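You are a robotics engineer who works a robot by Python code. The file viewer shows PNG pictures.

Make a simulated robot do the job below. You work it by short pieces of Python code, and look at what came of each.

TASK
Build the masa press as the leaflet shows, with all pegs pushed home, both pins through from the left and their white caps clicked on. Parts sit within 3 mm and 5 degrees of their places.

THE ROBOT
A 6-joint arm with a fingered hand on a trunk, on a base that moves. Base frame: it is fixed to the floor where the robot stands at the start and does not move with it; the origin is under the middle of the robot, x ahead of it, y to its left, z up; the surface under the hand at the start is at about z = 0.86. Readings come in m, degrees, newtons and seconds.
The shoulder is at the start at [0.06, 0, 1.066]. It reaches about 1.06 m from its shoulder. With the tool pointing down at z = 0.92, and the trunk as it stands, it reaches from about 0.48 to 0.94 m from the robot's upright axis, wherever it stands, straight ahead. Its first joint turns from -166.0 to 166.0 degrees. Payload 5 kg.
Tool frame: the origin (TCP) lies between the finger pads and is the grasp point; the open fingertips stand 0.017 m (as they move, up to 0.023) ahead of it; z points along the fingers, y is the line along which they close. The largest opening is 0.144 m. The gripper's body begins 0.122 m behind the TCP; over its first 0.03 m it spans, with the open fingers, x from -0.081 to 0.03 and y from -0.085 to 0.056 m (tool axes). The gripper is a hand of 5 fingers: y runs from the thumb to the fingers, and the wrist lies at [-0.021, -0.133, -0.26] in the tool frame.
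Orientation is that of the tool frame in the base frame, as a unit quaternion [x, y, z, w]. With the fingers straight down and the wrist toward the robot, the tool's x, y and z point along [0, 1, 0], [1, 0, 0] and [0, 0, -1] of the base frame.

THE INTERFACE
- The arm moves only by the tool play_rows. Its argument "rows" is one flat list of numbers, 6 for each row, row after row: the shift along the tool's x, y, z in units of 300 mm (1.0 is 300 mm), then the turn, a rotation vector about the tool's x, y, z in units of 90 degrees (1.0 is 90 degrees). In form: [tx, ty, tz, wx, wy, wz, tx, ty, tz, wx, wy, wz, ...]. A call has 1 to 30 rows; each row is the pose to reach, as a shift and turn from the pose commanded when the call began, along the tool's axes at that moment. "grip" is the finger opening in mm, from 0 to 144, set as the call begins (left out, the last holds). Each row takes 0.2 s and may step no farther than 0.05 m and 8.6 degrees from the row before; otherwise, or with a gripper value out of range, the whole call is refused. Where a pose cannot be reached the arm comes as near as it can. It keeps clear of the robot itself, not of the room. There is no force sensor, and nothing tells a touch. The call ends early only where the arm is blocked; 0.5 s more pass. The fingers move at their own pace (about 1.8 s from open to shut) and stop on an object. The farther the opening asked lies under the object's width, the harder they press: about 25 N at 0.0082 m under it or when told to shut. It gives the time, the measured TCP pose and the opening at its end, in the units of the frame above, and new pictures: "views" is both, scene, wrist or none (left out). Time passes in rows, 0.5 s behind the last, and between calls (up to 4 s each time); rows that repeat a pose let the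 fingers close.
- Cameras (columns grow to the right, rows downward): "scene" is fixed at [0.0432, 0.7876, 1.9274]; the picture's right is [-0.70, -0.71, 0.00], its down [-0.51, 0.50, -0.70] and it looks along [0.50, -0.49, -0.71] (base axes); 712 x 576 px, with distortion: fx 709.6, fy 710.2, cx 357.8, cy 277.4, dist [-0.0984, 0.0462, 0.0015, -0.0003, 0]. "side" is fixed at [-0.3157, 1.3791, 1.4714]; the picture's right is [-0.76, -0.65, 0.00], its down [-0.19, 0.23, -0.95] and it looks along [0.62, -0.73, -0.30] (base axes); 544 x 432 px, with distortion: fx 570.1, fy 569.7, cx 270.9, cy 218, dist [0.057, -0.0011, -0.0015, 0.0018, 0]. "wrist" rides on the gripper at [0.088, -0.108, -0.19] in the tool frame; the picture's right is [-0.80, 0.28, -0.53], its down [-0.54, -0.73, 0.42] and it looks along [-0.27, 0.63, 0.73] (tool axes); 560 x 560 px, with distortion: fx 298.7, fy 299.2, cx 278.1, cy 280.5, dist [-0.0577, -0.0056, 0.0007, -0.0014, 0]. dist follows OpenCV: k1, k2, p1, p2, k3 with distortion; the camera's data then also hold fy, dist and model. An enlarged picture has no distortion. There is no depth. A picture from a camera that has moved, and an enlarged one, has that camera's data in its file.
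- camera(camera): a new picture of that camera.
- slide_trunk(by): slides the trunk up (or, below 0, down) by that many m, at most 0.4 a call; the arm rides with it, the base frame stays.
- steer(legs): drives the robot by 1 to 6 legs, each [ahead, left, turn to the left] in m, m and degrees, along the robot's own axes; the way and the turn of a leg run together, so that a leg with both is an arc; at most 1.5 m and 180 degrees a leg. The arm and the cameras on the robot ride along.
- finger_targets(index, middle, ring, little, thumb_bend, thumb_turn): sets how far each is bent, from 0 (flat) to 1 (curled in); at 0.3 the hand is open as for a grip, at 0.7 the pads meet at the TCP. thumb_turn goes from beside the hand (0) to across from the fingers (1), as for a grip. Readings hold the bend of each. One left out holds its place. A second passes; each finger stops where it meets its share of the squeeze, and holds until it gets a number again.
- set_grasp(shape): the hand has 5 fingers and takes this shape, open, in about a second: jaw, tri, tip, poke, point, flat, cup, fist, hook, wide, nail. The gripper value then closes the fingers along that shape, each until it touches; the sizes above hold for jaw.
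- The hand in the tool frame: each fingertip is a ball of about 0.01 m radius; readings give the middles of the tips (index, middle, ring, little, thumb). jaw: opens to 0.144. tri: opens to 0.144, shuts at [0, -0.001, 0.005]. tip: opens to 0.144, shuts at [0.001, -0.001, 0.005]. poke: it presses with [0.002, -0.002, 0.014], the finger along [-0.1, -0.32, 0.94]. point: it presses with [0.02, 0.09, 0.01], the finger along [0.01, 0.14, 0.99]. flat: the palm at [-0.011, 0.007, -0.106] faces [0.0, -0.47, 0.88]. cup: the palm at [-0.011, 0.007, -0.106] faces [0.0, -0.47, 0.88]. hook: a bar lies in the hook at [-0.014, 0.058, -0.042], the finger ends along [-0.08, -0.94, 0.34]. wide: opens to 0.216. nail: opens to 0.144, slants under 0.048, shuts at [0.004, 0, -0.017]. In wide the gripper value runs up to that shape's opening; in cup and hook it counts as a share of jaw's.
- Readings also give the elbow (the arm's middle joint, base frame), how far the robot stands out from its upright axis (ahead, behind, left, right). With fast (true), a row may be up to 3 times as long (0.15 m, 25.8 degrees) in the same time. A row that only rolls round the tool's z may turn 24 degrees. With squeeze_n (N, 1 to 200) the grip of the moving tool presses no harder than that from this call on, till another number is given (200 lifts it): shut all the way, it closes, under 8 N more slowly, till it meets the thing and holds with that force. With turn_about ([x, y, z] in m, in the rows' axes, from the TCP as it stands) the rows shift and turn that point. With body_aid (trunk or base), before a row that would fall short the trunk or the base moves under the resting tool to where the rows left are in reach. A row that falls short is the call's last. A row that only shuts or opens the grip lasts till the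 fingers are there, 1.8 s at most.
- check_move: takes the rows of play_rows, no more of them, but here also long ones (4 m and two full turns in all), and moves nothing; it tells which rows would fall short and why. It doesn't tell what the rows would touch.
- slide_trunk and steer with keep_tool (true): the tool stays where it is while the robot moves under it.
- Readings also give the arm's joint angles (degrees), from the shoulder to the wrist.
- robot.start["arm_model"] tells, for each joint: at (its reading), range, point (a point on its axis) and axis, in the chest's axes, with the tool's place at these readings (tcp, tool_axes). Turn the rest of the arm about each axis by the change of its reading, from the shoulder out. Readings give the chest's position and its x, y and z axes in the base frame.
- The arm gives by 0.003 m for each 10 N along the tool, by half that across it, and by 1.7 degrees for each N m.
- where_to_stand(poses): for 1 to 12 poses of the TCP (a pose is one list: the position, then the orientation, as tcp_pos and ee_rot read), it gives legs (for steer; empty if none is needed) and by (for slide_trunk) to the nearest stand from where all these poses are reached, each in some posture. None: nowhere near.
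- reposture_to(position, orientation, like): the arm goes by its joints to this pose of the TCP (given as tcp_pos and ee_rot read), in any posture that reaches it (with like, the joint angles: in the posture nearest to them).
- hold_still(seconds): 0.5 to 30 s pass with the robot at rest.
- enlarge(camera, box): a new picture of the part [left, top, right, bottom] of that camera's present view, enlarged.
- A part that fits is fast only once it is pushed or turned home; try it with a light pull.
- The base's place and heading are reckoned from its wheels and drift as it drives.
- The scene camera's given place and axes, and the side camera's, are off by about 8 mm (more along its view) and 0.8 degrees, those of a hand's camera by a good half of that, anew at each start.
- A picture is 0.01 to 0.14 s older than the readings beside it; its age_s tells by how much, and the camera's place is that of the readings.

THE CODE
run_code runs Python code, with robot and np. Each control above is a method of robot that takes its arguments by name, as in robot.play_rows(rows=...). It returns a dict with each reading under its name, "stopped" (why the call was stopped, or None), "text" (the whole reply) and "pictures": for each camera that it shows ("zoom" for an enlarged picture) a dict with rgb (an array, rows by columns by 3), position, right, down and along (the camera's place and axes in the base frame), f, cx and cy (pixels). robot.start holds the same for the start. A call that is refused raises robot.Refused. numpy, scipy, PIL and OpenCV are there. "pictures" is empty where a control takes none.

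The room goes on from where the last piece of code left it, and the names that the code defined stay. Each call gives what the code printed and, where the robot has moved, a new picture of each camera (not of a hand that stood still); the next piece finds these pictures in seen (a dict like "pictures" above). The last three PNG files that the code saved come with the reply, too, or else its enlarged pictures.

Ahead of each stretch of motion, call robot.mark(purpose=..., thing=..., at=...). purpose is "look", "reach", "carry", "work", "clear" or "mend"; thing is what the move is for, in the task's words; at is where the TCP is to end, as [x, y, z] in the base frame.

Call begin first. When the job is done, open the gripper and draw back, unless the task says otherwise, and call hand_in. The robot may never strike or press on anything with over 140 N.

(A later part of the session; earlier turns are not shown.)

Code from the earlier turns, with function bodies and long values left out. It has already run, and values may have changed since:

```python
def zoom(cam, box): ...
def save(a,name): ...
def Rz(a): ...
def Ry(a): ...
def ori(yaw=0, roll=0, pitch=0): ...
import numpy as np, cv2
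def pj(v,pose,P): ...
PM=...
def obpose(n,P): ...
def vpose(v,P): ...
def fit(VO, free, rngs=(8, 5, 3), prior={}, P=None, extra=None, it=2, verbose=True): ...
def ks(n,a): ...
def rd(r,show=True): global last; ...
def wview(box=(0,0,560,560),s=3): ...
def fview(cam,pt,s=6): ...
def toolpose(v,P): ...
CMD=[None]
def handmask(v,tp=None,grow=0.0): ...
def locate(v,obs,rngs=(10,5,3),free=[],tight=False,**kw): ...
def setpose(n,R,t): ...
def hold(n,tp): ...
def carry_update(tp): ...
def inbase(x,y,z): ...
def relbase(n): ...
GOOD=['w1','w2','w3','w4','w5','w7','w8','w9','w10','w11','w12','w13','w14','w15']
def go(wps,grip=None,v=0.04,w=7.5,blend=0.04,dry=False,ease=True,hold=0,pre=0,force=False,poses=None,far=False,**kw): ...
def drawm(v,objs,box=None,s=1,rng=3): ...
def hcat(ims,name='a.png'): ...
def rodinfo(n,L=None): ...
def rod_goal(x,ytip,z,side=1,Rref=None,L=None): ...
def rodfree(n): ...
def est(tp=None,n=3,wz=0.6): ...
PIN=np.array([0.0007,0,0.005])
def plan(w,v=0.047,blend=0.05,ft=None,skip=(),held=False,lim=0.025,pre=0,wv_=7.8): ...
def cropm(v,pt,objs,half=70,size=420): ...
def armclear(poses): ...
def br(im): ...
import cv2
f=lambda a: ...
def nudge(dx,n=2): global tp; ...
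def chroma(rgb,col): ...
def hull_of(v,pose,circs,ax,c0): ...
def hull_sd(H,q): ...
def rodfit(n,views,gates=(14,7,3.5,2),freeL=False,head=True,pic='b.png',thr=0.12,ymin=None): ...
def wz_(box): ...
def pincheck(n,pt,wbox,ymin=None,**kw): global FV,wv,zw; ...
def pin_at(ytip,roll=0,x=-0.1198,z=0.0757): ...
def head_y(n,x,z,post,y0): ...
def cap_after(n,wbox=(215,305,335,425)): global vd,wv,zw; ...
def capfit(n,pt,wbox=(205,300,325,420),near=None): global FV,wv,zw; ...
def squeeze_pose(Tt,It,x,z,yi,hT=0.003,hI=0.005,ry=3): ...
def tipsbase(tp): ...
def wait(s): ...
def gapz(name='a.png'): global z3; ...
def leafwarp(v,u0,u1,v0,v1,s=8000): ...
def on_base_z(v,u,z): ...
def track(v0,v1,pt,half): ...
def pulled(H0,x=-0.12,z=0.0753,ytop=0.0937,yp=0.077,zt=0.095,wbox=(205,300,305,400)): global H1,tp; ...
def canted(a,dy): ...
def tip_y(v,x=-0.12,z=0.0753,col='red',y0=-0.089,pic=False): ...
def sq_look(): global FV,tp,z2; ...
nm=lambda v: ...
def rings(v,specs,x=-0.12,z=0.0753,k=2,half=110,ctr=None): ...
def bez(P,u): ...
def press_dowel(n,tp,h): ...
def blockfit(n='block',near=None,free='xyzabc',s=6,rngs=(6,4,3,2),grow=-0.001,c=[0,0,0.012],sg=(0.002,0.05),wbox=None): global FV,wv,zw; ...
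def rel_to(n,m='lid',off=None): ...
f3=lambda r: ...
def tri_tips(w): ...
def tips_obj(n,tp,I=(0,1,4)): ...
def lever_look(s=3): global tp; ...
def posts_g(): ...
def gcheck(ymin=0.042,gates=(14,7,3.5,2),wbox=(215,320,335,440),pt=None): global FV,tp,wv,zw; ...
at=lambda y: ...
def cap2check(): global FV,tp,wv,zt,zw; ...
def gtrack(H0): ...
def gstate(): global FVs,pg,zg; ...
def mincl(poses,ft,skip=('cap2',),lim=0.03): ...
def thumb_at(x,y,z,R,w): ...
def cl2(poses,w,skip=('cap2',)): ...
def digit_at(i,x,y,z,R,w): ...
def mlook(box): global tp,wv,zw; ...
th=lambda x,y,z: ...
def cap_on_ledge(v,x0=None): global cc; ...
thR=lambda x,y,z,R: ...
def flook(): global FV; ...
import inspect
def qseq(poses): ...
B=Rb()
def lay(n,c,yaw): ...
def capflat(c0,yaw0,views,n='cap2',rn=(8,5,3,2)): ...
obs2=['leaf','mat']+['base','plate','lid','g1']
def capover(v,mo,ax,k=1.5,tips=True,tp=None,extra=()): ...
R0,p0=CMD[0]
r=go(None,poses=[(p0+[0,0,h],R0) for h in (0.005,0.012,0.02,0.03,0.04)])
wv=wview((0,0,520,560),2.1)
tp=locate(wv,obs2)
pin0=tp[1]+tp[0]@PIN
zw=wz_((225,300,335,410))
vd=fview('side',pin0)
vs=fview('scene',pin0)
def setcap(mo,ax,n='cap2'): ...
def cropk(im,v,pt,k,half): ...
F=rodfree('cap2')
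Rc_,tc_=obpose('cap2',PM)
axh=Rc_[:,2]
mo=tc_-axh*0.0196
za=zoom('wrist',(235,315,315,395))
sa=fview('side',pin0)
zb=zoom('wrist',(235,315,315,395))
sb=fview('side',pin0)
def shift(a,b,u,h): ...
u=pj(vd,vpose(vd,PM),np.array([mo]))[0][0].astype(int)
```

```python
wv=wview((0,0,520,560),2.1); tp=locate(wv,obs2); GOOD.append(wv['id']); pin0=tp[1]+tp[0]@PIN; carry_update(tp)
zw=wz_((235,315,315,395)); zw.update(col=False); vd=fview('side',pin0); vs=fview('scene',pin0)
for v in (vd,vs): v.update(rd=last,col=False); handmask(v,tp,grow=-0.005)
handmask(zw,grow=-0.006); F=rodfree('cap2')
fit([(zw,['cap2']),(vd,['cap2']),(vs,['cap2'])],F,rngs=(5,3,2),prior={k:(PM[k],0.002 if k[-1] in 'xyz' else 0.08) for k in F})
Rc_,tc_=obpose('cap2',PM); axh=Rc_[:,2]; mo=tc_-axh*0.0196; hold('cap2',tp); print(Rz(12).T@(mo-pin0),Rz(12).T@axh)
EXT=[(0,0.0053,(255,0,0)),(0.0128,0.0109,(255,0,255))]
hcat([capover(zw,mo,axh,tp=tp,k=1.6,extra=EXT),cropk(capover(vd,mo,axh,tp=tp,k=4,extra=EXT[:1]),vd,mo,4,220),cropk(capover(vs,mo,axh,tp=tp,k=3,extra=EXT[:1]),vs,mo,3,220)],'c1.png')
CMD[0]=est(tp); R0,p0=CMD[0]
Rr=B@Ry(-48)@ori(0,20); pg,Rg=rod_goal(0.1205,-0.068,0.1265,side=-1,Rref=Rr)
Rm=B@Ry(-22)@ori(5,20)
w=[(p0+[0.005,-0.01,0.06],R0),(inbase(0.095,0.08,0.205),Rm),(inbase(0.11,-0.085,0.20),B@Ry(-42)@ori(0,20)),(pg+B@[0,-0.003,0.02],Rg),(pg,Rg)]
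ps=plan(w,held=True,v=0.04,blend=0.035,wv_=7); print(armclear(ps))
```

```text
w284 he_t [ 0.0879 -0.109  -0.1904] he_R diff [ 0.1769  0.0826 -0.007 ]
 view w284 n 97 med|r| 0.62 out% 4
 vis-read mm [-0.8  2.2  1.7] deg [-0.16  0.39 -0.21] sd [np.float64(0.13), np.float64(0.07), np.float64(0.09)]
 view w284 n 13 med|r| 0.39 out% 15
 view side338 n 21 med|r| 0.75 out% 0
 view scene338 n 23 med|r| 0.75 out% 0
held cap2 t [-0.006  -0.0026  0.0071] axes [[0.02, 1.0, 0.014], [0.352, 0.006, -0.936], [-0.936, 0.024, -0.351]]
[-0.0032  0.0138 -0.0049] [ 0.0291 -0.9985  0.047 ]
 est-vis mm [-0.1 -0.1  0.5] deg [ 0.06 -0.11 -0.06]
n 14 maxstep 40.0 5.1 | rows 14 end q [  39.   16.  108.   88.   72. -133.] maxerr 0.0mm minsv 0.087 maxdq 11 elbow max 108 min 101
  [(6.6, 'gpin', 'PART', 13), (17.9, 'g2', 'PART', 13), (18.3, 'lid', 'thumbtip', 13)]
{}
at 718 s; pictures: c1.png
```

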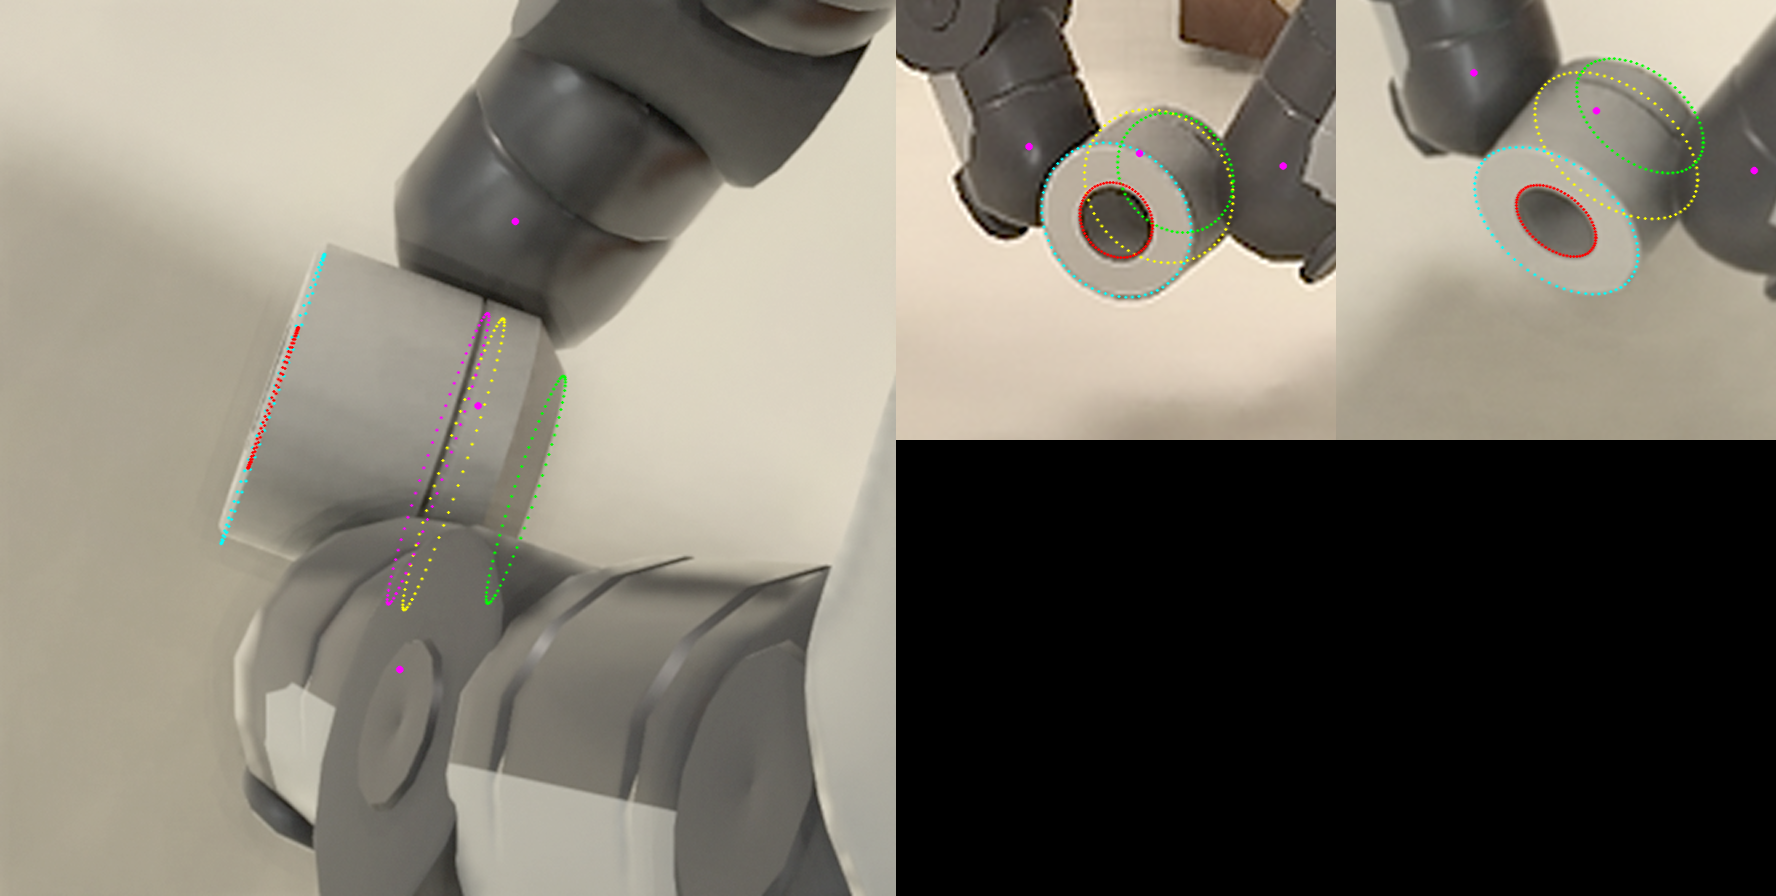

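```python
zc=wz_((245,328,295,378)); im=zc['rgb']; print(im.shape)
g=im.astype(np.float32).mean(2); lo,hi=np.percentile(g,[8,99.5]); e=np.clip((im.astype(np.float32)-lo)/(hi-lo)*255,0,255).astype(np.uint8)
e=cv2.resize(e,None,fx=2,fy=2,interpolation=cv2.INTER_CUBIC)
for x in range(0,e.shape[1],100): cv2.line(e,(x,0),(x,12),(255,0,0),1); cv2.putText(e,str(x//2),(x+2,24),0,0.4,(255,0,0),1); cv2.line(e,(0,x),(12,x),(255,0,0),1); cv2.putText(e,str(x//2),(14,x+4),0,0.4,(255,0,0),1)
save(e,'c1.png')
```

```text
(560, 560, 3)
at 718 s; pictures: c1.png
```

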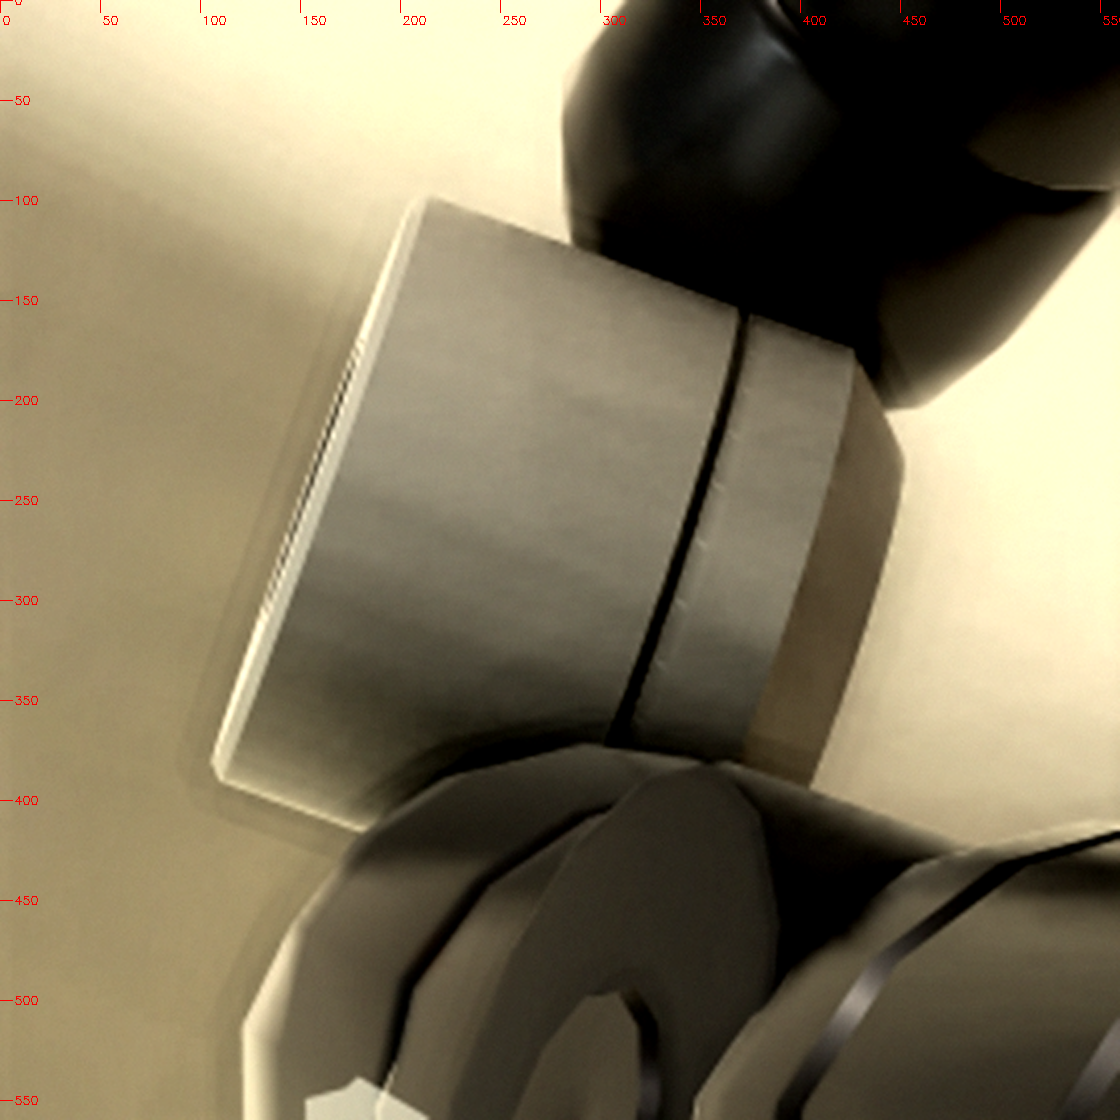

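```python
from scipy.optimize import least_squares
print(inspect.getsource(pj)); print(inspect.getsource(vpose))
def edge_pts(g,a,b,n=12,w=5,sign=0):
    a=np.array(a,float);b=np.array(b,float); d=(b-a)/np.linalg.norm(b-a); nn=np.array([-d[1],d[0]]); out=[]; ts=np.arange(-w,w+0.01,0.25); gs=cv2.GaussianBlur(g,(0,0),1.0)
    for s in np.linspace(0,1,n):
        P=(a+(b-a)*s)[None,None]+ts[:,None,None]*nn+np.linspace(-3,3,7)[None,:,None]*d
        pr=cv2.remap(gs,P[...,0].astype(np.float32),P[...,1].astype(np.float32),cv2.INTER_CUBIC).mean(1); dg=np.gradient(pr); dg=np.abs(dg) if sign==0 else sign*dg
        k=dg.argmax(); sl=slice(max(k-4,0),k+5); wt=np.maximum(dg[sl]-0.5*dg[k],0); out.append(a+(b-a)*s+nn*(ts[sl]@wt/wt.sum()))
    return np.array(out)
Tp=np.vstack([edge_pts(g,(225,102),(275,120),6),edge_pts(g,(305,131),(415,170.5),8)]); Bp=edge_pts(g,(120,394),(172,412.5),6,w=3,sign=-1)
print(Tp.round(1),Bp.round(1))
```

```text
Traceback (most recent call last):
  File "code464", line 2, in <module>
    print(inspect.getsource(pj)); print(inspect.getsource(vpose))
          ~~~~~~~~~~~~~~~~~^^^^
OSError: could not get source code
at 718 s; pictures: none, as the robot has not moved
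```

```python
def edge_pts(g,a,b,n=12,w=5,sign=0):
    a=np.array(a,float);b=np.array(b,float); d=(b-a)/np.linalg.norm(b-a); nn=np.array([-d[1],d[0]]); out=[]; ts=np.arange(-w,w+0.01,0.25); gs=cv2.GaussianBlur(g,(0,0),1.0)
    for s in np.linspace(0,1,n):
        P=(a+(b-a)*s)[None,None]+ts[:,None,None]*nn+np.linspace(-3,3,7)[None,:,None]*d
        pr=cv2.remap(gs,P[...,0].astype(np.float32),P[...,1].astype(np.float32),cv2.INTER_CUBIC).mean(1); dg=np.gradient(pr); dg=np.abs(dg) if sign==0 else sign*dg
        k=dg.argmax(); sl=slice(max(k-4,0),k+5); wt=np.maximum(dg[sl]-0.5*dg[k],0); out.append(a+(b-a)*s+nn*(ts[sl]@wt/wt.sum()))
    return np.array(out)
Tp=np.vstack([edge_pts(g,(225,102),(275,120),6),edge_pts(g,(305,131),(415,170.5),8)]); Bp=edge_pts(g,(120,394),(172,412.5),6,w=3,sign=-1)
print(Tp.round(1),Bp.round(1)); pose=vpose(zc,PM); print(type(pose),[np.shape(x) for x in pose],zc['f'],zc['cx'],zc['cy']); print(pose); print(pj(zc,pose,np.array([mo])))
Rv,tv=pose[:2]; X=(mo-tv)@Rv; print(X[:2]/X[2]*zc['f']+[zc['cx'],zc['cy']],X)
```

```text
[[225.3 101.1]
 [235.2 105.1]
 [245.3 108.3]
 [255.4 111.8]
 [265.4 115.3]
 [275.4 119. ]
 [305.5 129.7]
 [321.2 135.2]
 [336.9 140.9]
 [352.5 146.9]
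 [368.  153. ]
 [384.  158.1]
 [399.6 163.8]
 [415.5 169.2]] [[119.9 394.3]
 [130.2 398.1]
 [140.7 401.8]
 [151.  405.7]
 [161.4 409.3]
 [171.8 413.1]]
<class 'tuple'> [(3, 3), (3,)] 3318.6 369.9 -527.8
(array([[ 0.4765, -0.622 ,  0.6213],
       [-0.8405, -0.5295,  0.1145],
       [ 0.2577, -0.5768, -0.7752]]), array([ 0.6458, -0.016 ,  1.1242]))
(array([[160.009 , 252.6603]]), array([0.2415]))
[160.009  252.6603] [-0.0153  0.0568  0.2415]
at 718 s; pictures: none, as the robot has not moved
```

```python
def rays(v,U):
    Rv,tv=vpose(v,PM); U=np.atleast_2d(np.array(U,float)); D=np.c_[(U-[v['cx'],v['cy']])/v['f'],np.ones(len(U))]@Rv.T; return tv,D/np.linalg.norm(D,axis=1)[:,None]
def cyl_res(o,D,p,ax,r):
    n=np.cross(D,ax); n/=np.linalg.norm(n,axis=1)[:,None]; return np.abs(n@(p-o))-r
o,DT=rays(zc,Tp); _,DB=rays(zc,Bp); _,DM=rays(zc,[(156.5,240.5)]); mo0=mo.copy(); ax0=axh.copy(); e1=np.cross(ax0,[0,0,1.]); e1/=np.linalg.norm(e1); e2=np.cross(ax0,e1)
def un(x): a=ax0+x[3]*e1+x[4]*e2; return mo0+x[:3],a/np.linalg.norm(a)
def res(x):
    m,a=un(x); r=x[5]; d=(m-o)/np.linalg.norm(m-o); dep=np.linalg.norm(m-o)
    return np.r_[cyl_res(o,DT,m,a,r)/0.00005,cyl_res(o,DB,m,a,r)/0.00005,((o+DM[0]*dep-m)@a)/0.00005,(d@a-np.radians(0.9))/0.004,(r-0.0109)/0.00008,(m-mo0)@d/0.0005]
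s=least_squares(res,[0,0,0,0,0,0.0109],x_scale=[1e-3]*3+[0.01]*2+[1e-4]); mo,axh=un(s.x); print(s.x,s.fun.round(1)); print(Rz(12).T@(mo-pin0),Rz(12).T@axh)
setcap(mo,axh); hold('cap2',tp); CR=s.x[5]
hcat([capover(zc,mo,axh,tp=tp,k=1.3,extra=EXT),cropk(capover(vd,mo,axh,tp=tp,k=4,extra=EXT[:1]),vd,mo,4,220),cropk(capover(vs,mo,axh,tp=tp,k=3,extra=EXT[:1]),vs,mo,3,220)],'c1.png')
```

```text
[ 0.0004  0.0007  0.0005 -0.0016 -0.0021  0.011 ] [ 0.  -0.5  0.1  0.1  0.3  0.2  0.3  0.4  0.4 -0.1 -0.9  0.  -0.1  0.2 -0.1  0.1  0.   0.2  0.1  0.1 -0.  -0.   1.4 -0.4]
[-0.0026  0.0144 -0.0045] [ 0.0307 -0.9983  0.0491]
held cap2 t [-0.0053 -0.002   0.0068] axes [[0.026, 1.0, 0.004], [0.353, -0.005, -0.935], [-0.935, 0.025, -0.353]]
at 718 s; pictures: c1.png
```

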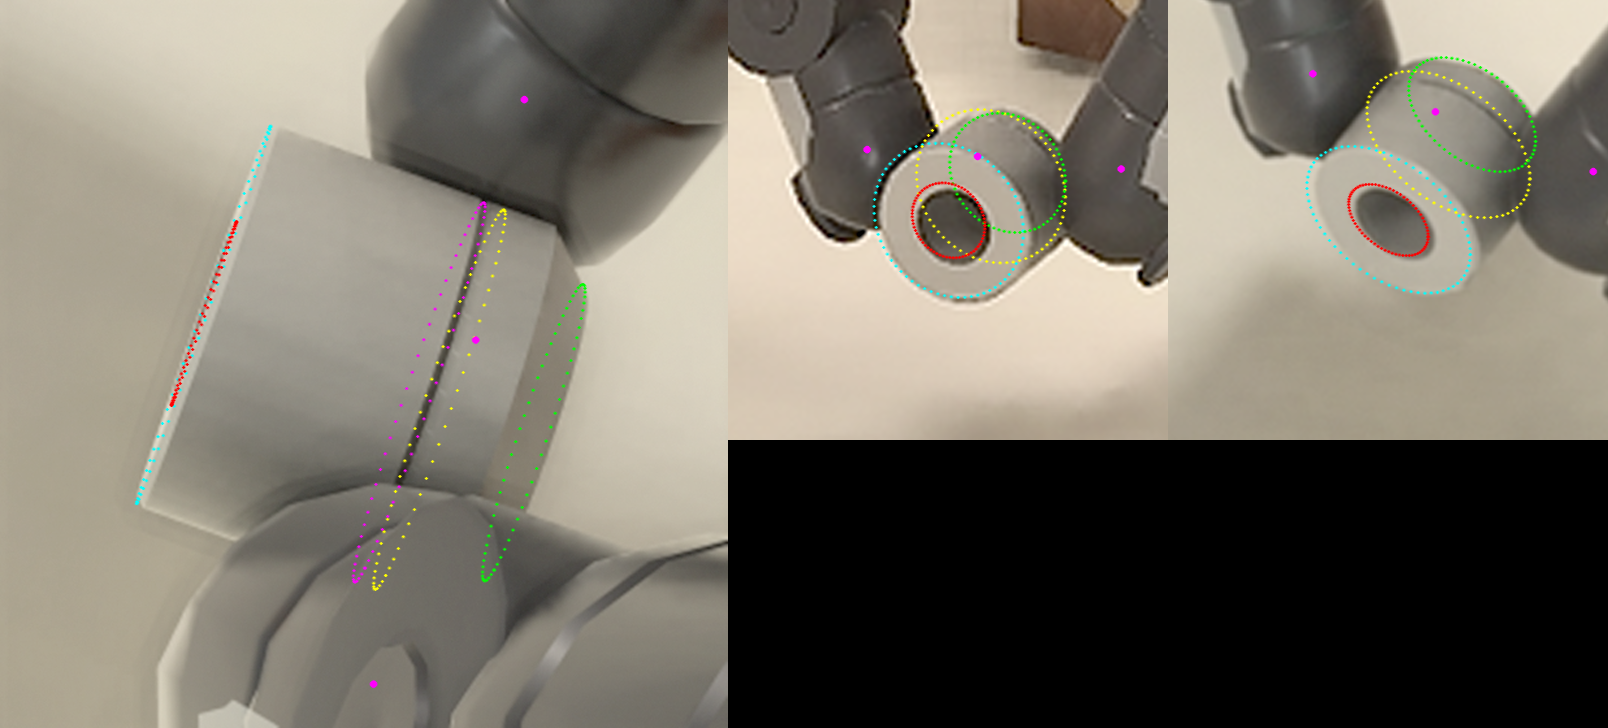

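```python
ZC0=zc; R0,p0=CMD[0]
Rr=B@Ry(-48)@ori(0,20); pg,Rg=rod_goal(0.1205,-0.067,0.1268,side=-1,Rref=Rr)
w=[(p0+[0.005,-0.01,0.06],R0),(inbase(0.095,0.08,0.205),Rm),(inbase(0.11,-0.085,0.20),B@Ry(-42)@ori(0,20)),(pg+B@[0,-0.004,0.02],Rg),(pg,Rg)]
ps=plan(w,held=True,v=0.036,blend=0.035,wv_=7)
robot.mark(purpose='carry',thing='white cap onto the green pin',at=[float(x) for x in pg])
r=go(None,poses=ps); print(r['fingertips'][0],r['fingertips'][4])
obsP=['base','plate','lid','block','lever','g1','g2','r1','r2','leaf','mat']
wv=wview((0,0,520,560),2.1); tp=locate(wv,obsP); GOOD.append(wv['id']); carry_update(tp); top,mo_b=rodinfo('cap2')
zw=wz_((190,280,330,420)); zw.update(col=False)
hcat([br(drawm(zw,['base','plate','lid','g2','g1','lever','gpin'])),br(zoom('wrist',(220,310,300,390))['rgb'])],'c1.png')
```

```text
n 16 maxstep 34.0 4.3 | rows 16 end q [  39.   16.  108.   88.   72. -133.] maxerr 0.0mm minsv 0.086 maxdq 10 elbow max 108 min 101
  [(5.6, 'gpin', 'PART', 15), (16.9, 'g2', 'PART', 15), (17.9, 'lid', 'thumbtip', 15)]
rows 16 end q [  39.   16.  108.   88.   72. -133.] maxerr 0.0mm minsv 0.086 maxdq 10 elbow max 108 min 101
t 722.3 tcp [0.7996, -0.4033, 0.9935] [0.593, 0.675, 0.405, 0.172] w 0.0157 q [38.6, 15.8, 0.0, 108.3, 87.7, 72.7, -133.8] chest [0.1062, -0.1691, 0.916]  
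 meas-aim mm [-0.2  1.1  0.8] deg [-0.18 -0.61  0.25] | meas-chain [-1.1  2.9  0.6] [-0.12 -0.24  0.09]
[0.002, 0.0157, 0.0062] [0.0009, -0.0203, 0.0036]
w285 he_t [ 0.0866 -0.1087 -0.1899] he_R diff [ 0.1213 -0.0608  0.0511]
 view w285 n 177 med|r| 0.48 out% 3
 vis-read mm [-2.3 -0.5 -0.8] deg [-0.18  0.2  -0.28] sd [np.float64(0.1), np.float64(0.05), np.float64(0.05)]
  cap2 top mm [118.1 -86.1 126.9] tip [118.1 -66.4 126.8] axis [-0.0004 -1.      0.0066]
at 722 s; pictures: scene, wrist, side, c1.png
```

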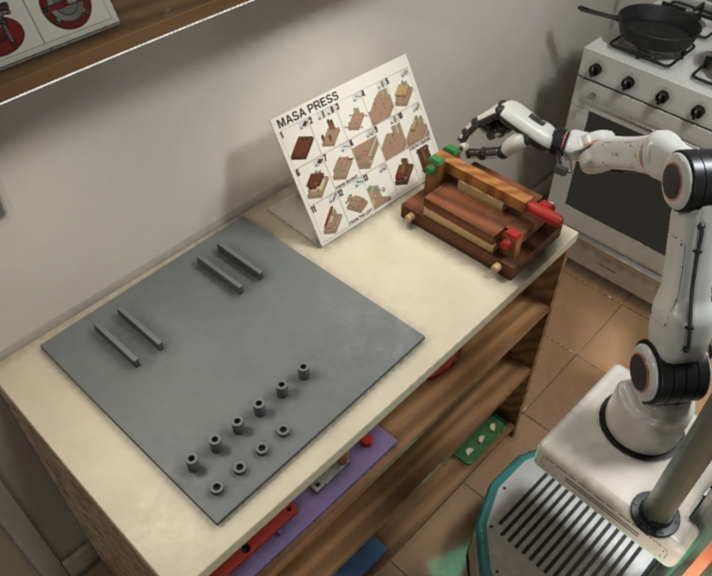

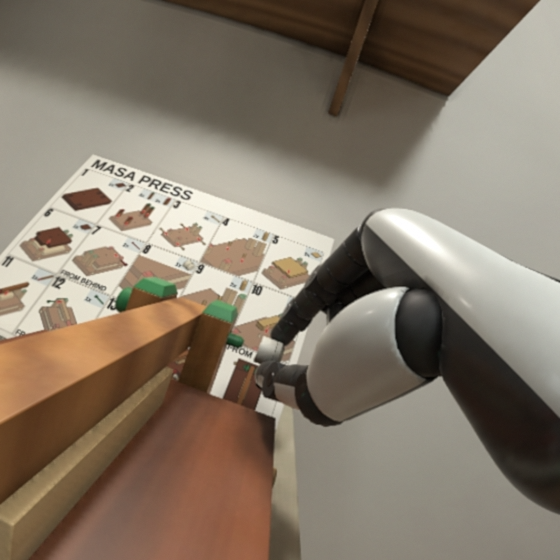

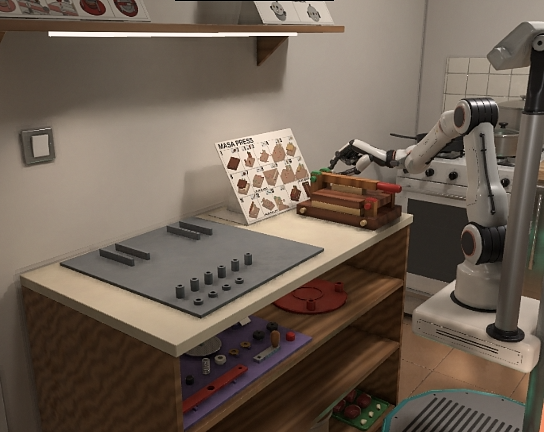

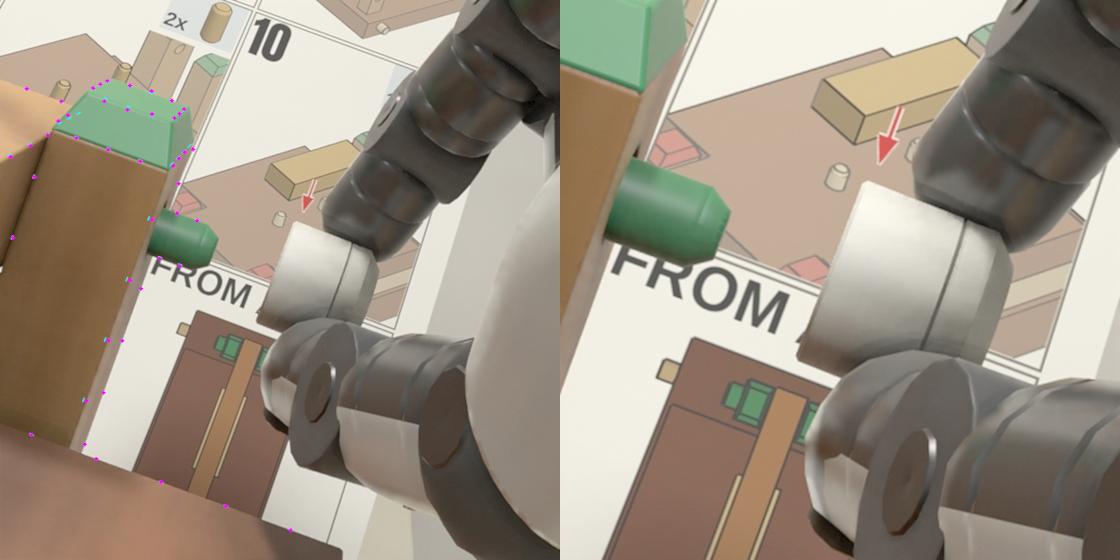

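```python
def gridim(im,k=2,st_=50):
    g=im.astype(np.float32).mean(2); lo,hi=np.percentile(g,[1,99.9]); e=np.clip((im.astype(np.float32)-lo)/(hi-lo)*255,0,255).astype(np.uint8); e=cv2.resize(e,None,fx=k,fy=k,interpolation=cv2.INTER_CUBIC)
    for x in range(0,im.shape[1],st_): cv2.line(e,(x*k,0),(x*k,12),(255,0,0),1); cv2.putText(e,str(x),(x*k+2,24),0,0.4,(255,0,0),1); cv2.line(e,(0,x*k),(12,x*k),(255,0,0),1); cv2.putText(e,str(x),(14,x*k+4),0,0.4,(255,0,0),1)
    return e
fit([(wv,obsP),(zw,['base','plate','lid','g2','g1','lever'])],ks(wv['id'],'xyzabc'),rngs=(4,3,2)); tp=toolpose(wv,PM); carry_update(tp); top,mo_b=rodinfo('cap2')
BX=(222,310,292,380); zc=wz_(BX); save(gridim(zc['rgb']),'c1.png')
vs=fview('scene',inbase(0.12,-0.06,0.127)); vd=fview('side',inbase(0.12,-0.06,0.127))
for v in (vs,vd): v.update(rd=last,col=True); v['mask']=np.zeros(v['rgb'].shape[:2],np.uint8)
Rc_,tc_=obpose('cap2',PM); axh=Rc_[:,2]; mo=tc_-axh*0.0196
hcat([cropk(capover(v,mo,axh,tp=tp,k=4,extra=EXT[:1]),v,mo,4,330) for v in (vs,vd)],'c2.png')
hcat([cropk(cv2.resize(br(v['rgb']),None,fx=4,fy=4,interpolation=cv2.INTER_CUBIC),v,mo,4,330) for v in (vs,vd)],'c3.png')
```

```text
view w285 n 121 med|r| 0.52 out% 7
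  cap2 top mm [118.1 -86.  127. ] tip [118.2 -66.4 126.8] axis [-0.0003 -1.      0.0068]
at 722 s; pictures: c1.png, c2.png, c3.png
```

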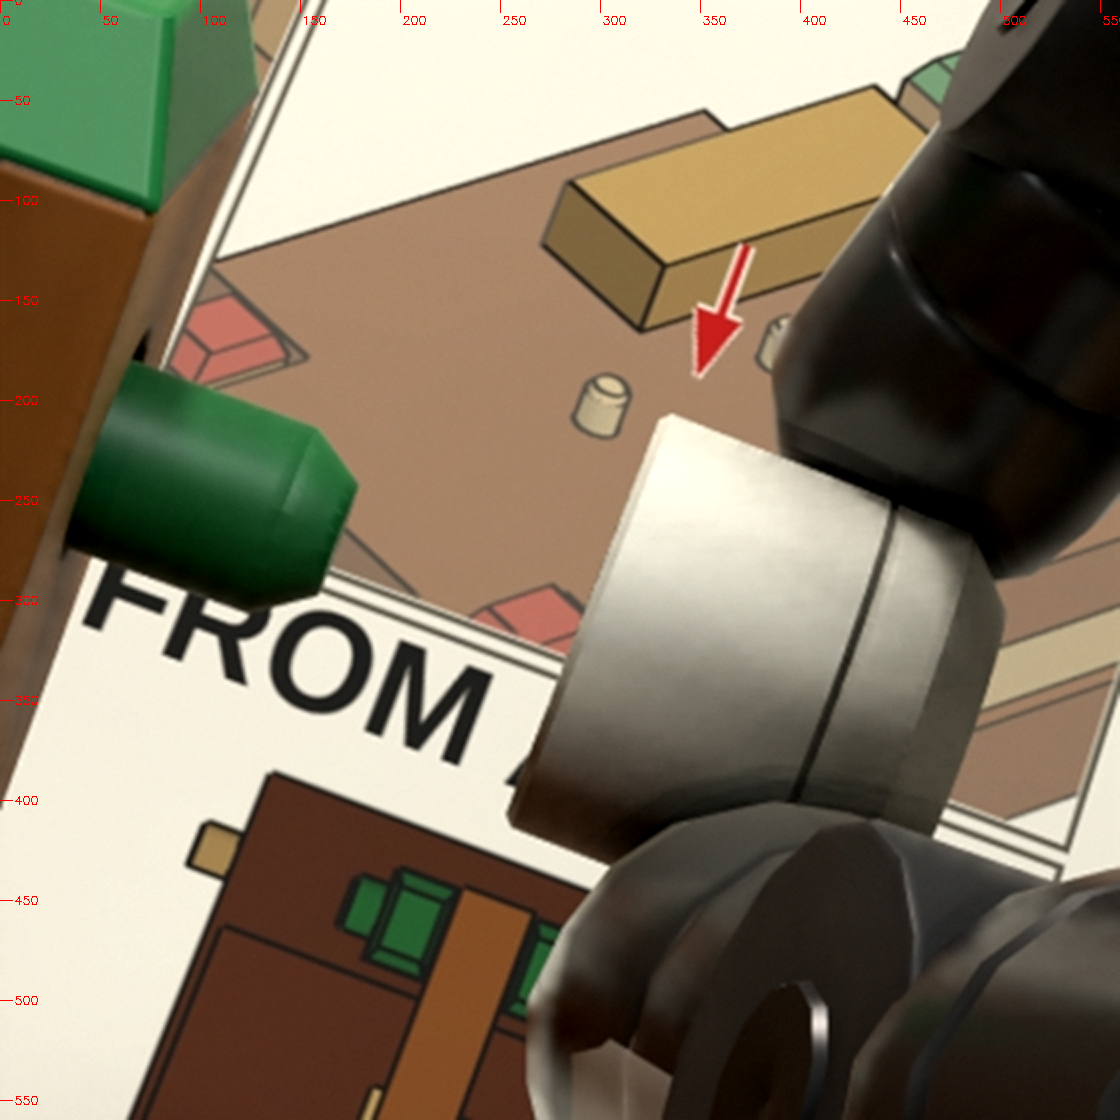

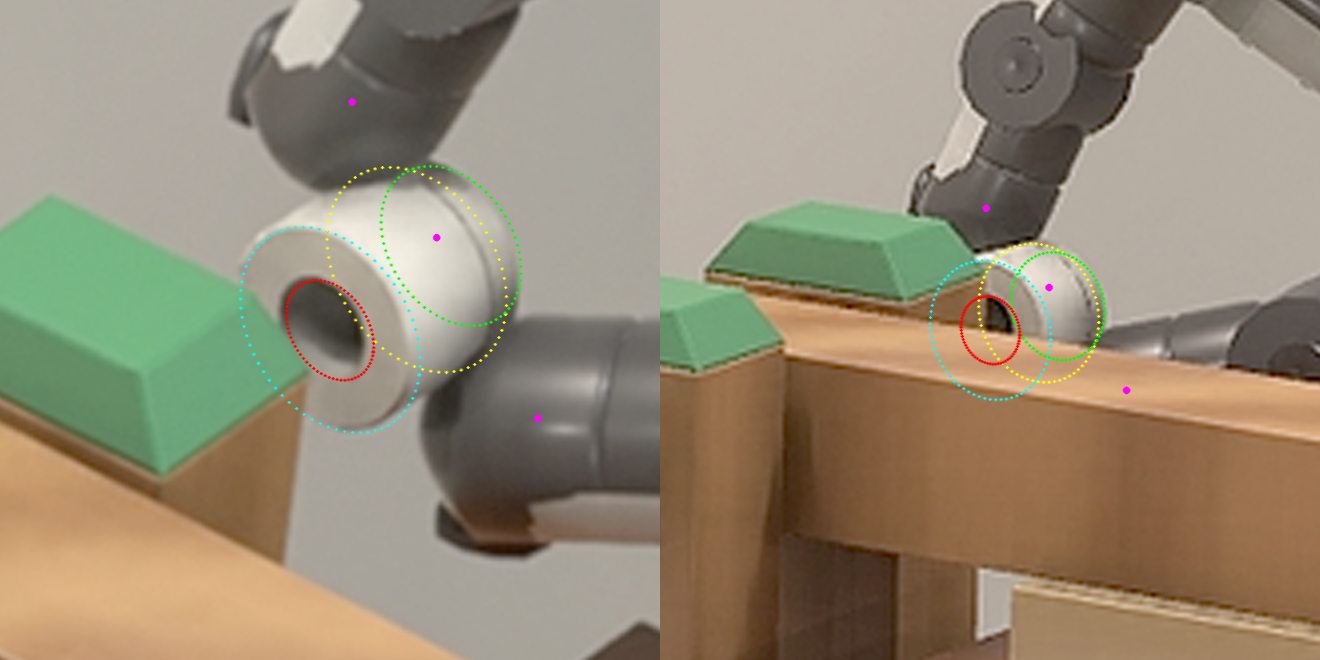

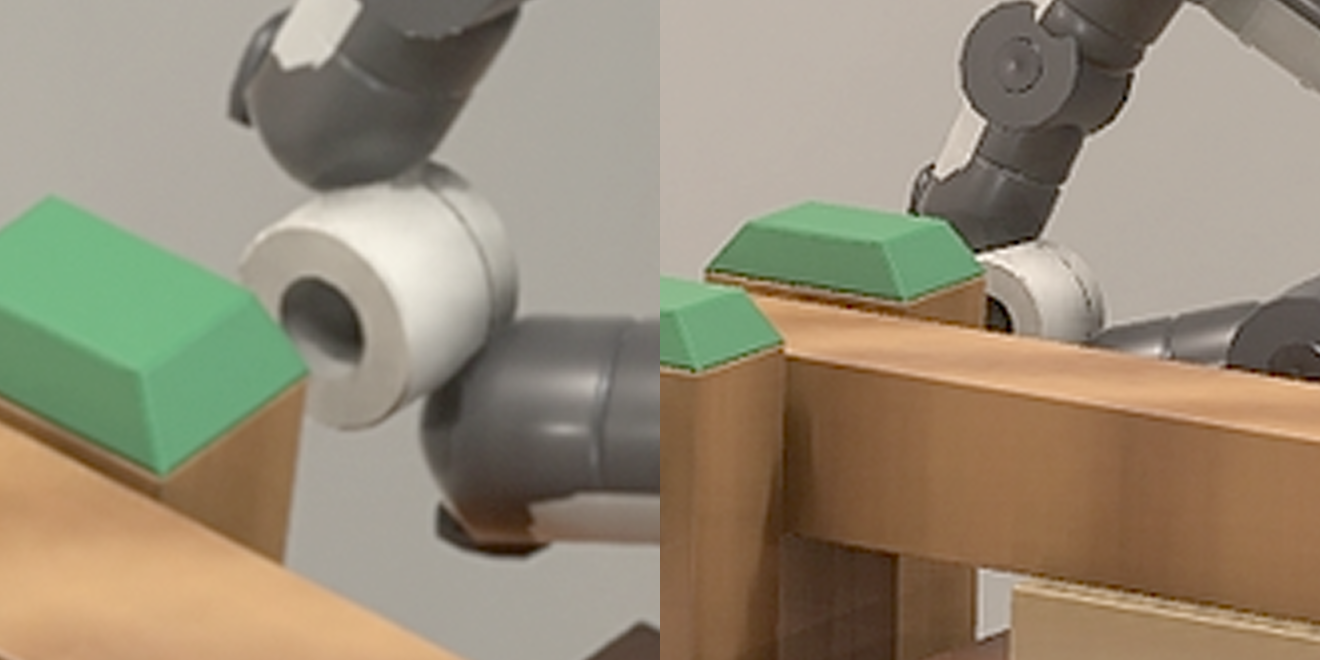

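```python
def tob(p): return (B.T@(np.array(p)-inbase(0,0,0))*1000)
def gr(v): return v['rgb'].astype(np.float32).mean(2)
def grn(v): f=v['rgb'].astype(np.float32); return (f[...,1]-f[...,0])/(f.sum(2)+30)*400
g=gr(zc)
Tp=np.vstack([edge_pts(g,(345,210.5),(383,226),5),edge_pts(g,(400,233),(478,265),7)]); Bp=edge_pts(g,(264,416.5),(297,429),5)
PT=edge_pts(grn(zc),(80,185),(150,211.5),7); PB=edge_pts(g,(48,279),(52,280.5),2); PB=np.vstack([PB,edge_pts(grn(zc),(70,287),(116,303),6)])
print(Tp.round(1).tolist(),Bp.round(1).tolist(),PT.round(1).tolist(),PB.round(1).tolist())
# post g2 from three cameras
sv_={k:PM[k] for k in ks('g2','xyzabc')}; print('g2 before',(relbase('g2')[1]*1000).round(2))
for v in (vs,vd): handmask(v,tp,grow=-0.002)
fit([(vs,['g2']),(vd,['g2']),(zw,['g2'])],ks('g2','xyz'),rngs=(3,2)); print('g2 all',(relbase('g2')[1]*1000).round(2)); PM.update(sv_)
fit([(vs,['g2'])],ks('g2','x'),rngs=(3,2)); print('g2 scene x',(relbase('g2')[1]*1000).round(2)); PM.update(sv_)
fit([(vs,['g2'])],ks('g2','xz'),rngs=(3,2)); print('g2 scene xz',(relbase('g2')[1]*1000).round(2)); PM.update(sv_)
fit([(zw,['g2'])],ks('g2','yz'),rngs=(3,2)); print('g2 wrist yz',(relbase('g2')[1]*1000).round(2)); PM.update(sv_)
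hcat([br(cropm(v,inbase(0.12,-0.03,0.14),['g2','g1','lever'],half=90,size=720)) for v in (vs,vd)],'c2.png'); print(relbase('g2')[0])
```

```text
[[345.1, 210.3], [354.6, 214.1], [364.1, 217.9], [373.8, 221.4], [383.3, 225.2], [400.4, 232.0], [413.6, 237.0], [426.6, 242.2], [439.6, 247.4], [452.6, 253.0], [465.6, 258.2], [478.7, 263.2]] [[263.9, 416.7], [272.2, 419.9], [280.4, 423.0], [288.6, 426.2], [296.8, 429.4]] [[79.7, 185.8], [91.8, 189.0], [103.6, 193.2], [115.1, 198.0], [126.8, 202.2], [138.4, 206.8], [150.2, 211.0]] [[48.1, 278.7], [52.1, 280.2], [71.0, 284.2], [80.3, 287.1], [89.2, 291.0], [98.9, 292.8], [107.7, 297.3], [117.0, 300.2]]
g2 before [120.11 -27.8   10.  ]
 view scene339 n 23 med|r| 0.55 out% 0
 view side339 n 21 med|r| 0.26 out% 5
 view w285 n 32 med|r| 0.9 out% 25
g2 all [120.  -27.9  10.1]
 view scene339 n 23 med|r| 0.59 out% 0
g2 scene x [120.06 -27.8   10.  ]
 view scene339 n 23 med|r| 0.58 out% 0
g2 scene xz [119.93 -27.8   10.2 ]
 view w285 n 32 med|r| 0.85 out% 22
g2 wrist yz [120.11 -27.88  10.03]
[[ 1.     -0.      0.0028]
 [-0.      1.      0.0025]
 [-0.0028 -0.0025  1.    ]]
at 722 s; pictures: c2.png
```

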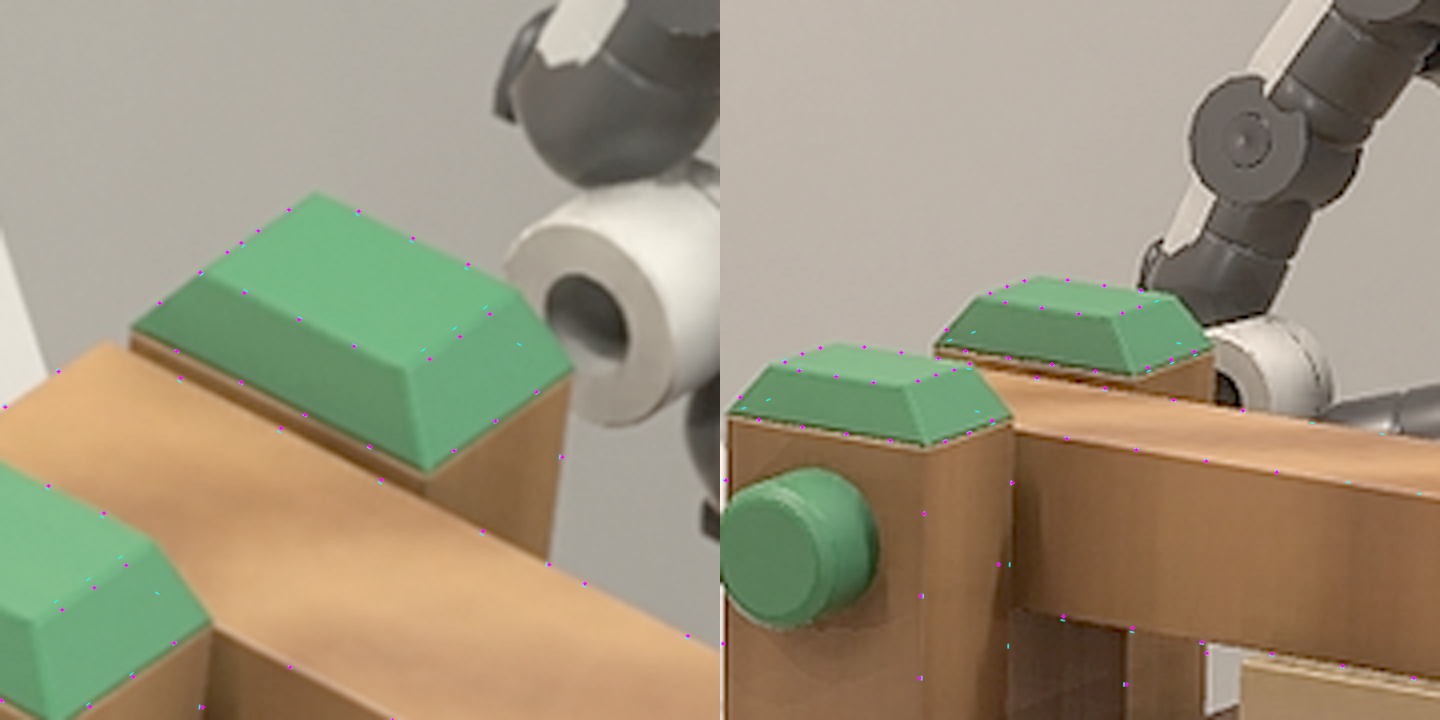

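```python
def ring_shift(v,m,ax,r,sign,arc=None,rng=4):
    gg=cv2.GaussianBlur(gr(v),(0,0),0.7); e1=np.cross(ax,[0,0,1.]); e1/=np.linalg.norm(e1); e2=np.cross(ax,e1); th=np.linspace(0,2*np.pi,72,endpoint=False); pose=vpose(v,PM)
    P=lambda rr:pj(v,pose,np.array([m+rr*(np.cos(a)*e1+np.sin(a)*e2) for a in th]))[0]; U0,U1=P(r-0.0004),P(r+0.0004); c0=pj(v,pose,np.array([m]))[0][0]
    ang=np.degrees(np.arctan2(*(U0-c0).T[::-1])); ok=np.ones(len(th),bool) if arc is None else arc(ang)
    s=lambda X:cv2.remap(gg,X[ok,:1].astype(np.float32).copy(),X[ok,1:].astype(np.float32).copy(),cv2.INTER_CUBIC)[:,0]; best=(-1e9,)
    for dx in np.arange(-rng,rng,0.1):
        for dy in np.arange(-rng,rng,0.1):
            d=s(U1+[dx,dy])-s(U0+[dx,dy]); sc=np.sqrt(np.abs(d)).mean() if sign==0 else (np.sign(d*sign)*np.sqrt(np.abs(d))).mean()
            if sc>best[0]: best=(sc,dx,dy)
    return c0+best[1:],np.round(best,2)
for r_ in (0.0051,0.0053,0.0055): um,bb=ring_shift(vs,mo,axh,r_,1); print(r_,um,bb)
um,bb=ring_shift(vs,mo,axh,0.0053,1)
def solve_cap(zc,Tp,Bp,M,vs=None,um=None,m0=None,a0=None,edge=0.5):
    o,DT=rays(zc,Tp); _,DB=rays(zc,Bp); _,DM=rays(zc,[M]); e1=np.cross(a0,[0,0,1.]); e1/=np.linalg.norm(e1); e2=np.cross(a0,e1)
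    def un(x): a=a0+x[3]*e1+x[4]*e2; return m0+x[:3],a/np.linalg.norm(a)
    def res(x):
        m,a=un(x); d=(m-o)/np.linalg.norm(m-o); dep=np.linalg.norm(m-o)
        R_=[cyl_res(o,DT,m,a,x[5])/0.00007,cyl_res(o,DB,m,a,x[5])/0.00007,[((o+DM[0]*dep-m)@a)/0.00007,(d@a-np.radians(edge))/0.008,(x[5]-0.011)/0.00008,(m-m0)@d/0.001]]
        if vs is not None: R_.append((pj(vs,vpose(vs,PM),np.array([m]))[0][0]-um)/0.5)
        return np.concatenate(R_)
    s=least_squares(res,[0,0,0,0,0,0.011],x_scale=[1e-3]*3+[0.01]*2+[1e-4]); m,a=un(s.x); print(' cap mouth',tob(m).round(2),'axis',(B.T@a).round(4),'r',round(s.x[5]*1000,2),'res',s.fun[-6:].round(1)); return m,a
def solve_pin(zc,PT,PB,tip,x=0.1205):
    o,DT=rays(zc,PT); _,DB=rays(zc,PB); _,DM=rays(zc,[tip]); a=-B[:,1]
    def res(q):
        m=inbase(x,q[0],q[1]); dep=np.linalg.norm(m-o); return np.r_[cyl_res(o,DT,m,a,q[2]),cyl_res(o,DB,m,a,q[2]),(o+DM[0]*dep-m)@a]*1e4
    s=least_squares(res,[-0.052,0.126,0.005],x_scale=1e-3); print(' pin tip y,z,r',(s.x*1000).round(2),'res mm',(s.fun/10).round(2)); return s.x
PBm=np.array([(48.1,278.7),(52.1,280.2),(62.5,284.5),(115,303),(122,305)])
m1,a1=solve_cap(zc,Tp,Bp,(291,308.5),vs,um,mo,axh); solve_cap(zc,Tp,Bp,(291,308.5),None,um,mo,axh); q=solve_pin(zc,PT,PBm,(169,267.5))
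o,D=rays(zc,[(291,308.5)]); print('ray',B.T@D[0])
```

```text
0.0051 [365.2529 284.1392] [ 5.43 -2.   -2.2 ]
0.0053 [365.2529 284.8392] [ 4.66 -2.   -1.5 ]
0.0055 [365.2529 286.1392] [ 4.31 -2.   -0.2 ]
 cap mouth [118.76 -65.81 127.2 ] axis [-0.0134 -0.9996 -0.0235] r 11.02 res [-0.2  0.   0.2  0.5 -0.2  1.4]
 cap mouth [118.32 -65.79 127.32] axis [-0.0131 -0.9996 -0.023 ] r 11.0 res [-0.2 -0.2  0.   0.  -0.   0. ]
 pin tip y,z,r [-52.57 125.93   4.94] res mm [-0.08  0.05  0.06 -0.    0.01 -0.02 -0.01  0.01  0.01  0.06 -0.01 -0.06  0.  ]
ray [ 0.9632 -0.0152 -0.2685]
at 722 s; pictures: none, as the robot has not moved
```

```python
setcap(m1,a1); hold('cap2',tp); CMD[0]=(tp[0],tp[1]); R0,p0=CMD[0]
H0=[fview(c,inbase(0.12,0.046,0.127)) for c in ('scene','side')]
pg,Rg=rod_goal(0.12045,-0.0555,0.1261,side=-1)
ps=[(p0+(pg-p0)*s,Rg) for s in (0.35,0.7,0.92,1,1)]
r=go(None,poses=ps)
def capnow(show=True):
    global wv,zw,zc,tp,vs,vd,mo,axh
    wv=wview((0,0,520,560),2.1); tp=locate(wv,obsP); GOOD.append(wv['id']); zw=wz_((190,280,330,420)); zw.update(col=False)
    fit([(wv,obsP),(zw,['base','plate','lid','g2','g1','lever'])],ks(wv['id'],'xyzabc'),rngs=(4,3,2)); tp=toolpose(wv,PM); carry_update(tp); rodinfo('cap2')
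    zc=wz_(BX); vs=fview('scene',inbase(0.12,-0.06,0.127)); vd=fview('side',inbase(0.12,-0.06,0.127))
    for v in (vs,vd): v.update(rd=last,col=True); v['mask']=np.zeros(v['rgb'].shape[:2],np.uint8)
    Rc_,tc_=obpose('cap2',PM); axh=Rc_[:,2]; mo=tc_-axh*0.0196
    if show: save(gridim(zc['rgb']),'c1.png'); hcat([cropk(capover(v,mo,axh,tp=tp,k=4,extra=EXT),v,mo,4,330) for v in (vs,vd)],'c2.png')
VS0,VD0,ZC1,M1,A1=vs,vd,zc,m1.copy(),a1.copy(); TP1,BP1=Tp.copy(),Bp.copy()
capnow()
```

```text
held cap2 t [-0.0048 -0.002   0.0074] axes [[-0.261, 0.664, 0.701], [0.224, 0.748, -0.625], [-0.939, -0.006, -0.344]]
rows 5 end q [  38.   15.  109.   88.   72. -135.] maxerr 0.0mm minsv 0.116 maxdq 1 elbow max 109 min 108
t 723.4 tcp [0.8027, -0.3945, 0.9885] [0.588, 0.683, 0.398, 0.173] w 0.0142 q [37.7, 15.7, 0.0, 108.4, 87.6, 72.3, -134.6] chest [0.1062, -0.1691, 0.916]  
 meas-aim mm [ 3.3 -1.  -3.6] deg [0.44 0.13 0.25] | meas-chain [-0.1  1.  -2.8] [0.12 0.07 0.06]
w286 he_t [ 0.086  -0.1081 -0.1908] he_R diff [-0.029   0.1003  0.046 ]
 view w286 n 175 med|r| 0.52 out% 3
 vis-read mm [-1.9 -0.3  1.4] deg [-0.19  0.05 -0.2 ] sd [np.float64(0.11), np.float64(0.05), np.float64(0.05)]
 view w286 n 125 med|r| 0.62 out% 3
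  cap2 top mm [121.9 -76.4 123.9] tip [121.9 -56.7 124. ] axis [ 0.0011 -1.     -0.0042]
at 723 s; pictures: scene, wrist, side, c1.png, c2.png
```

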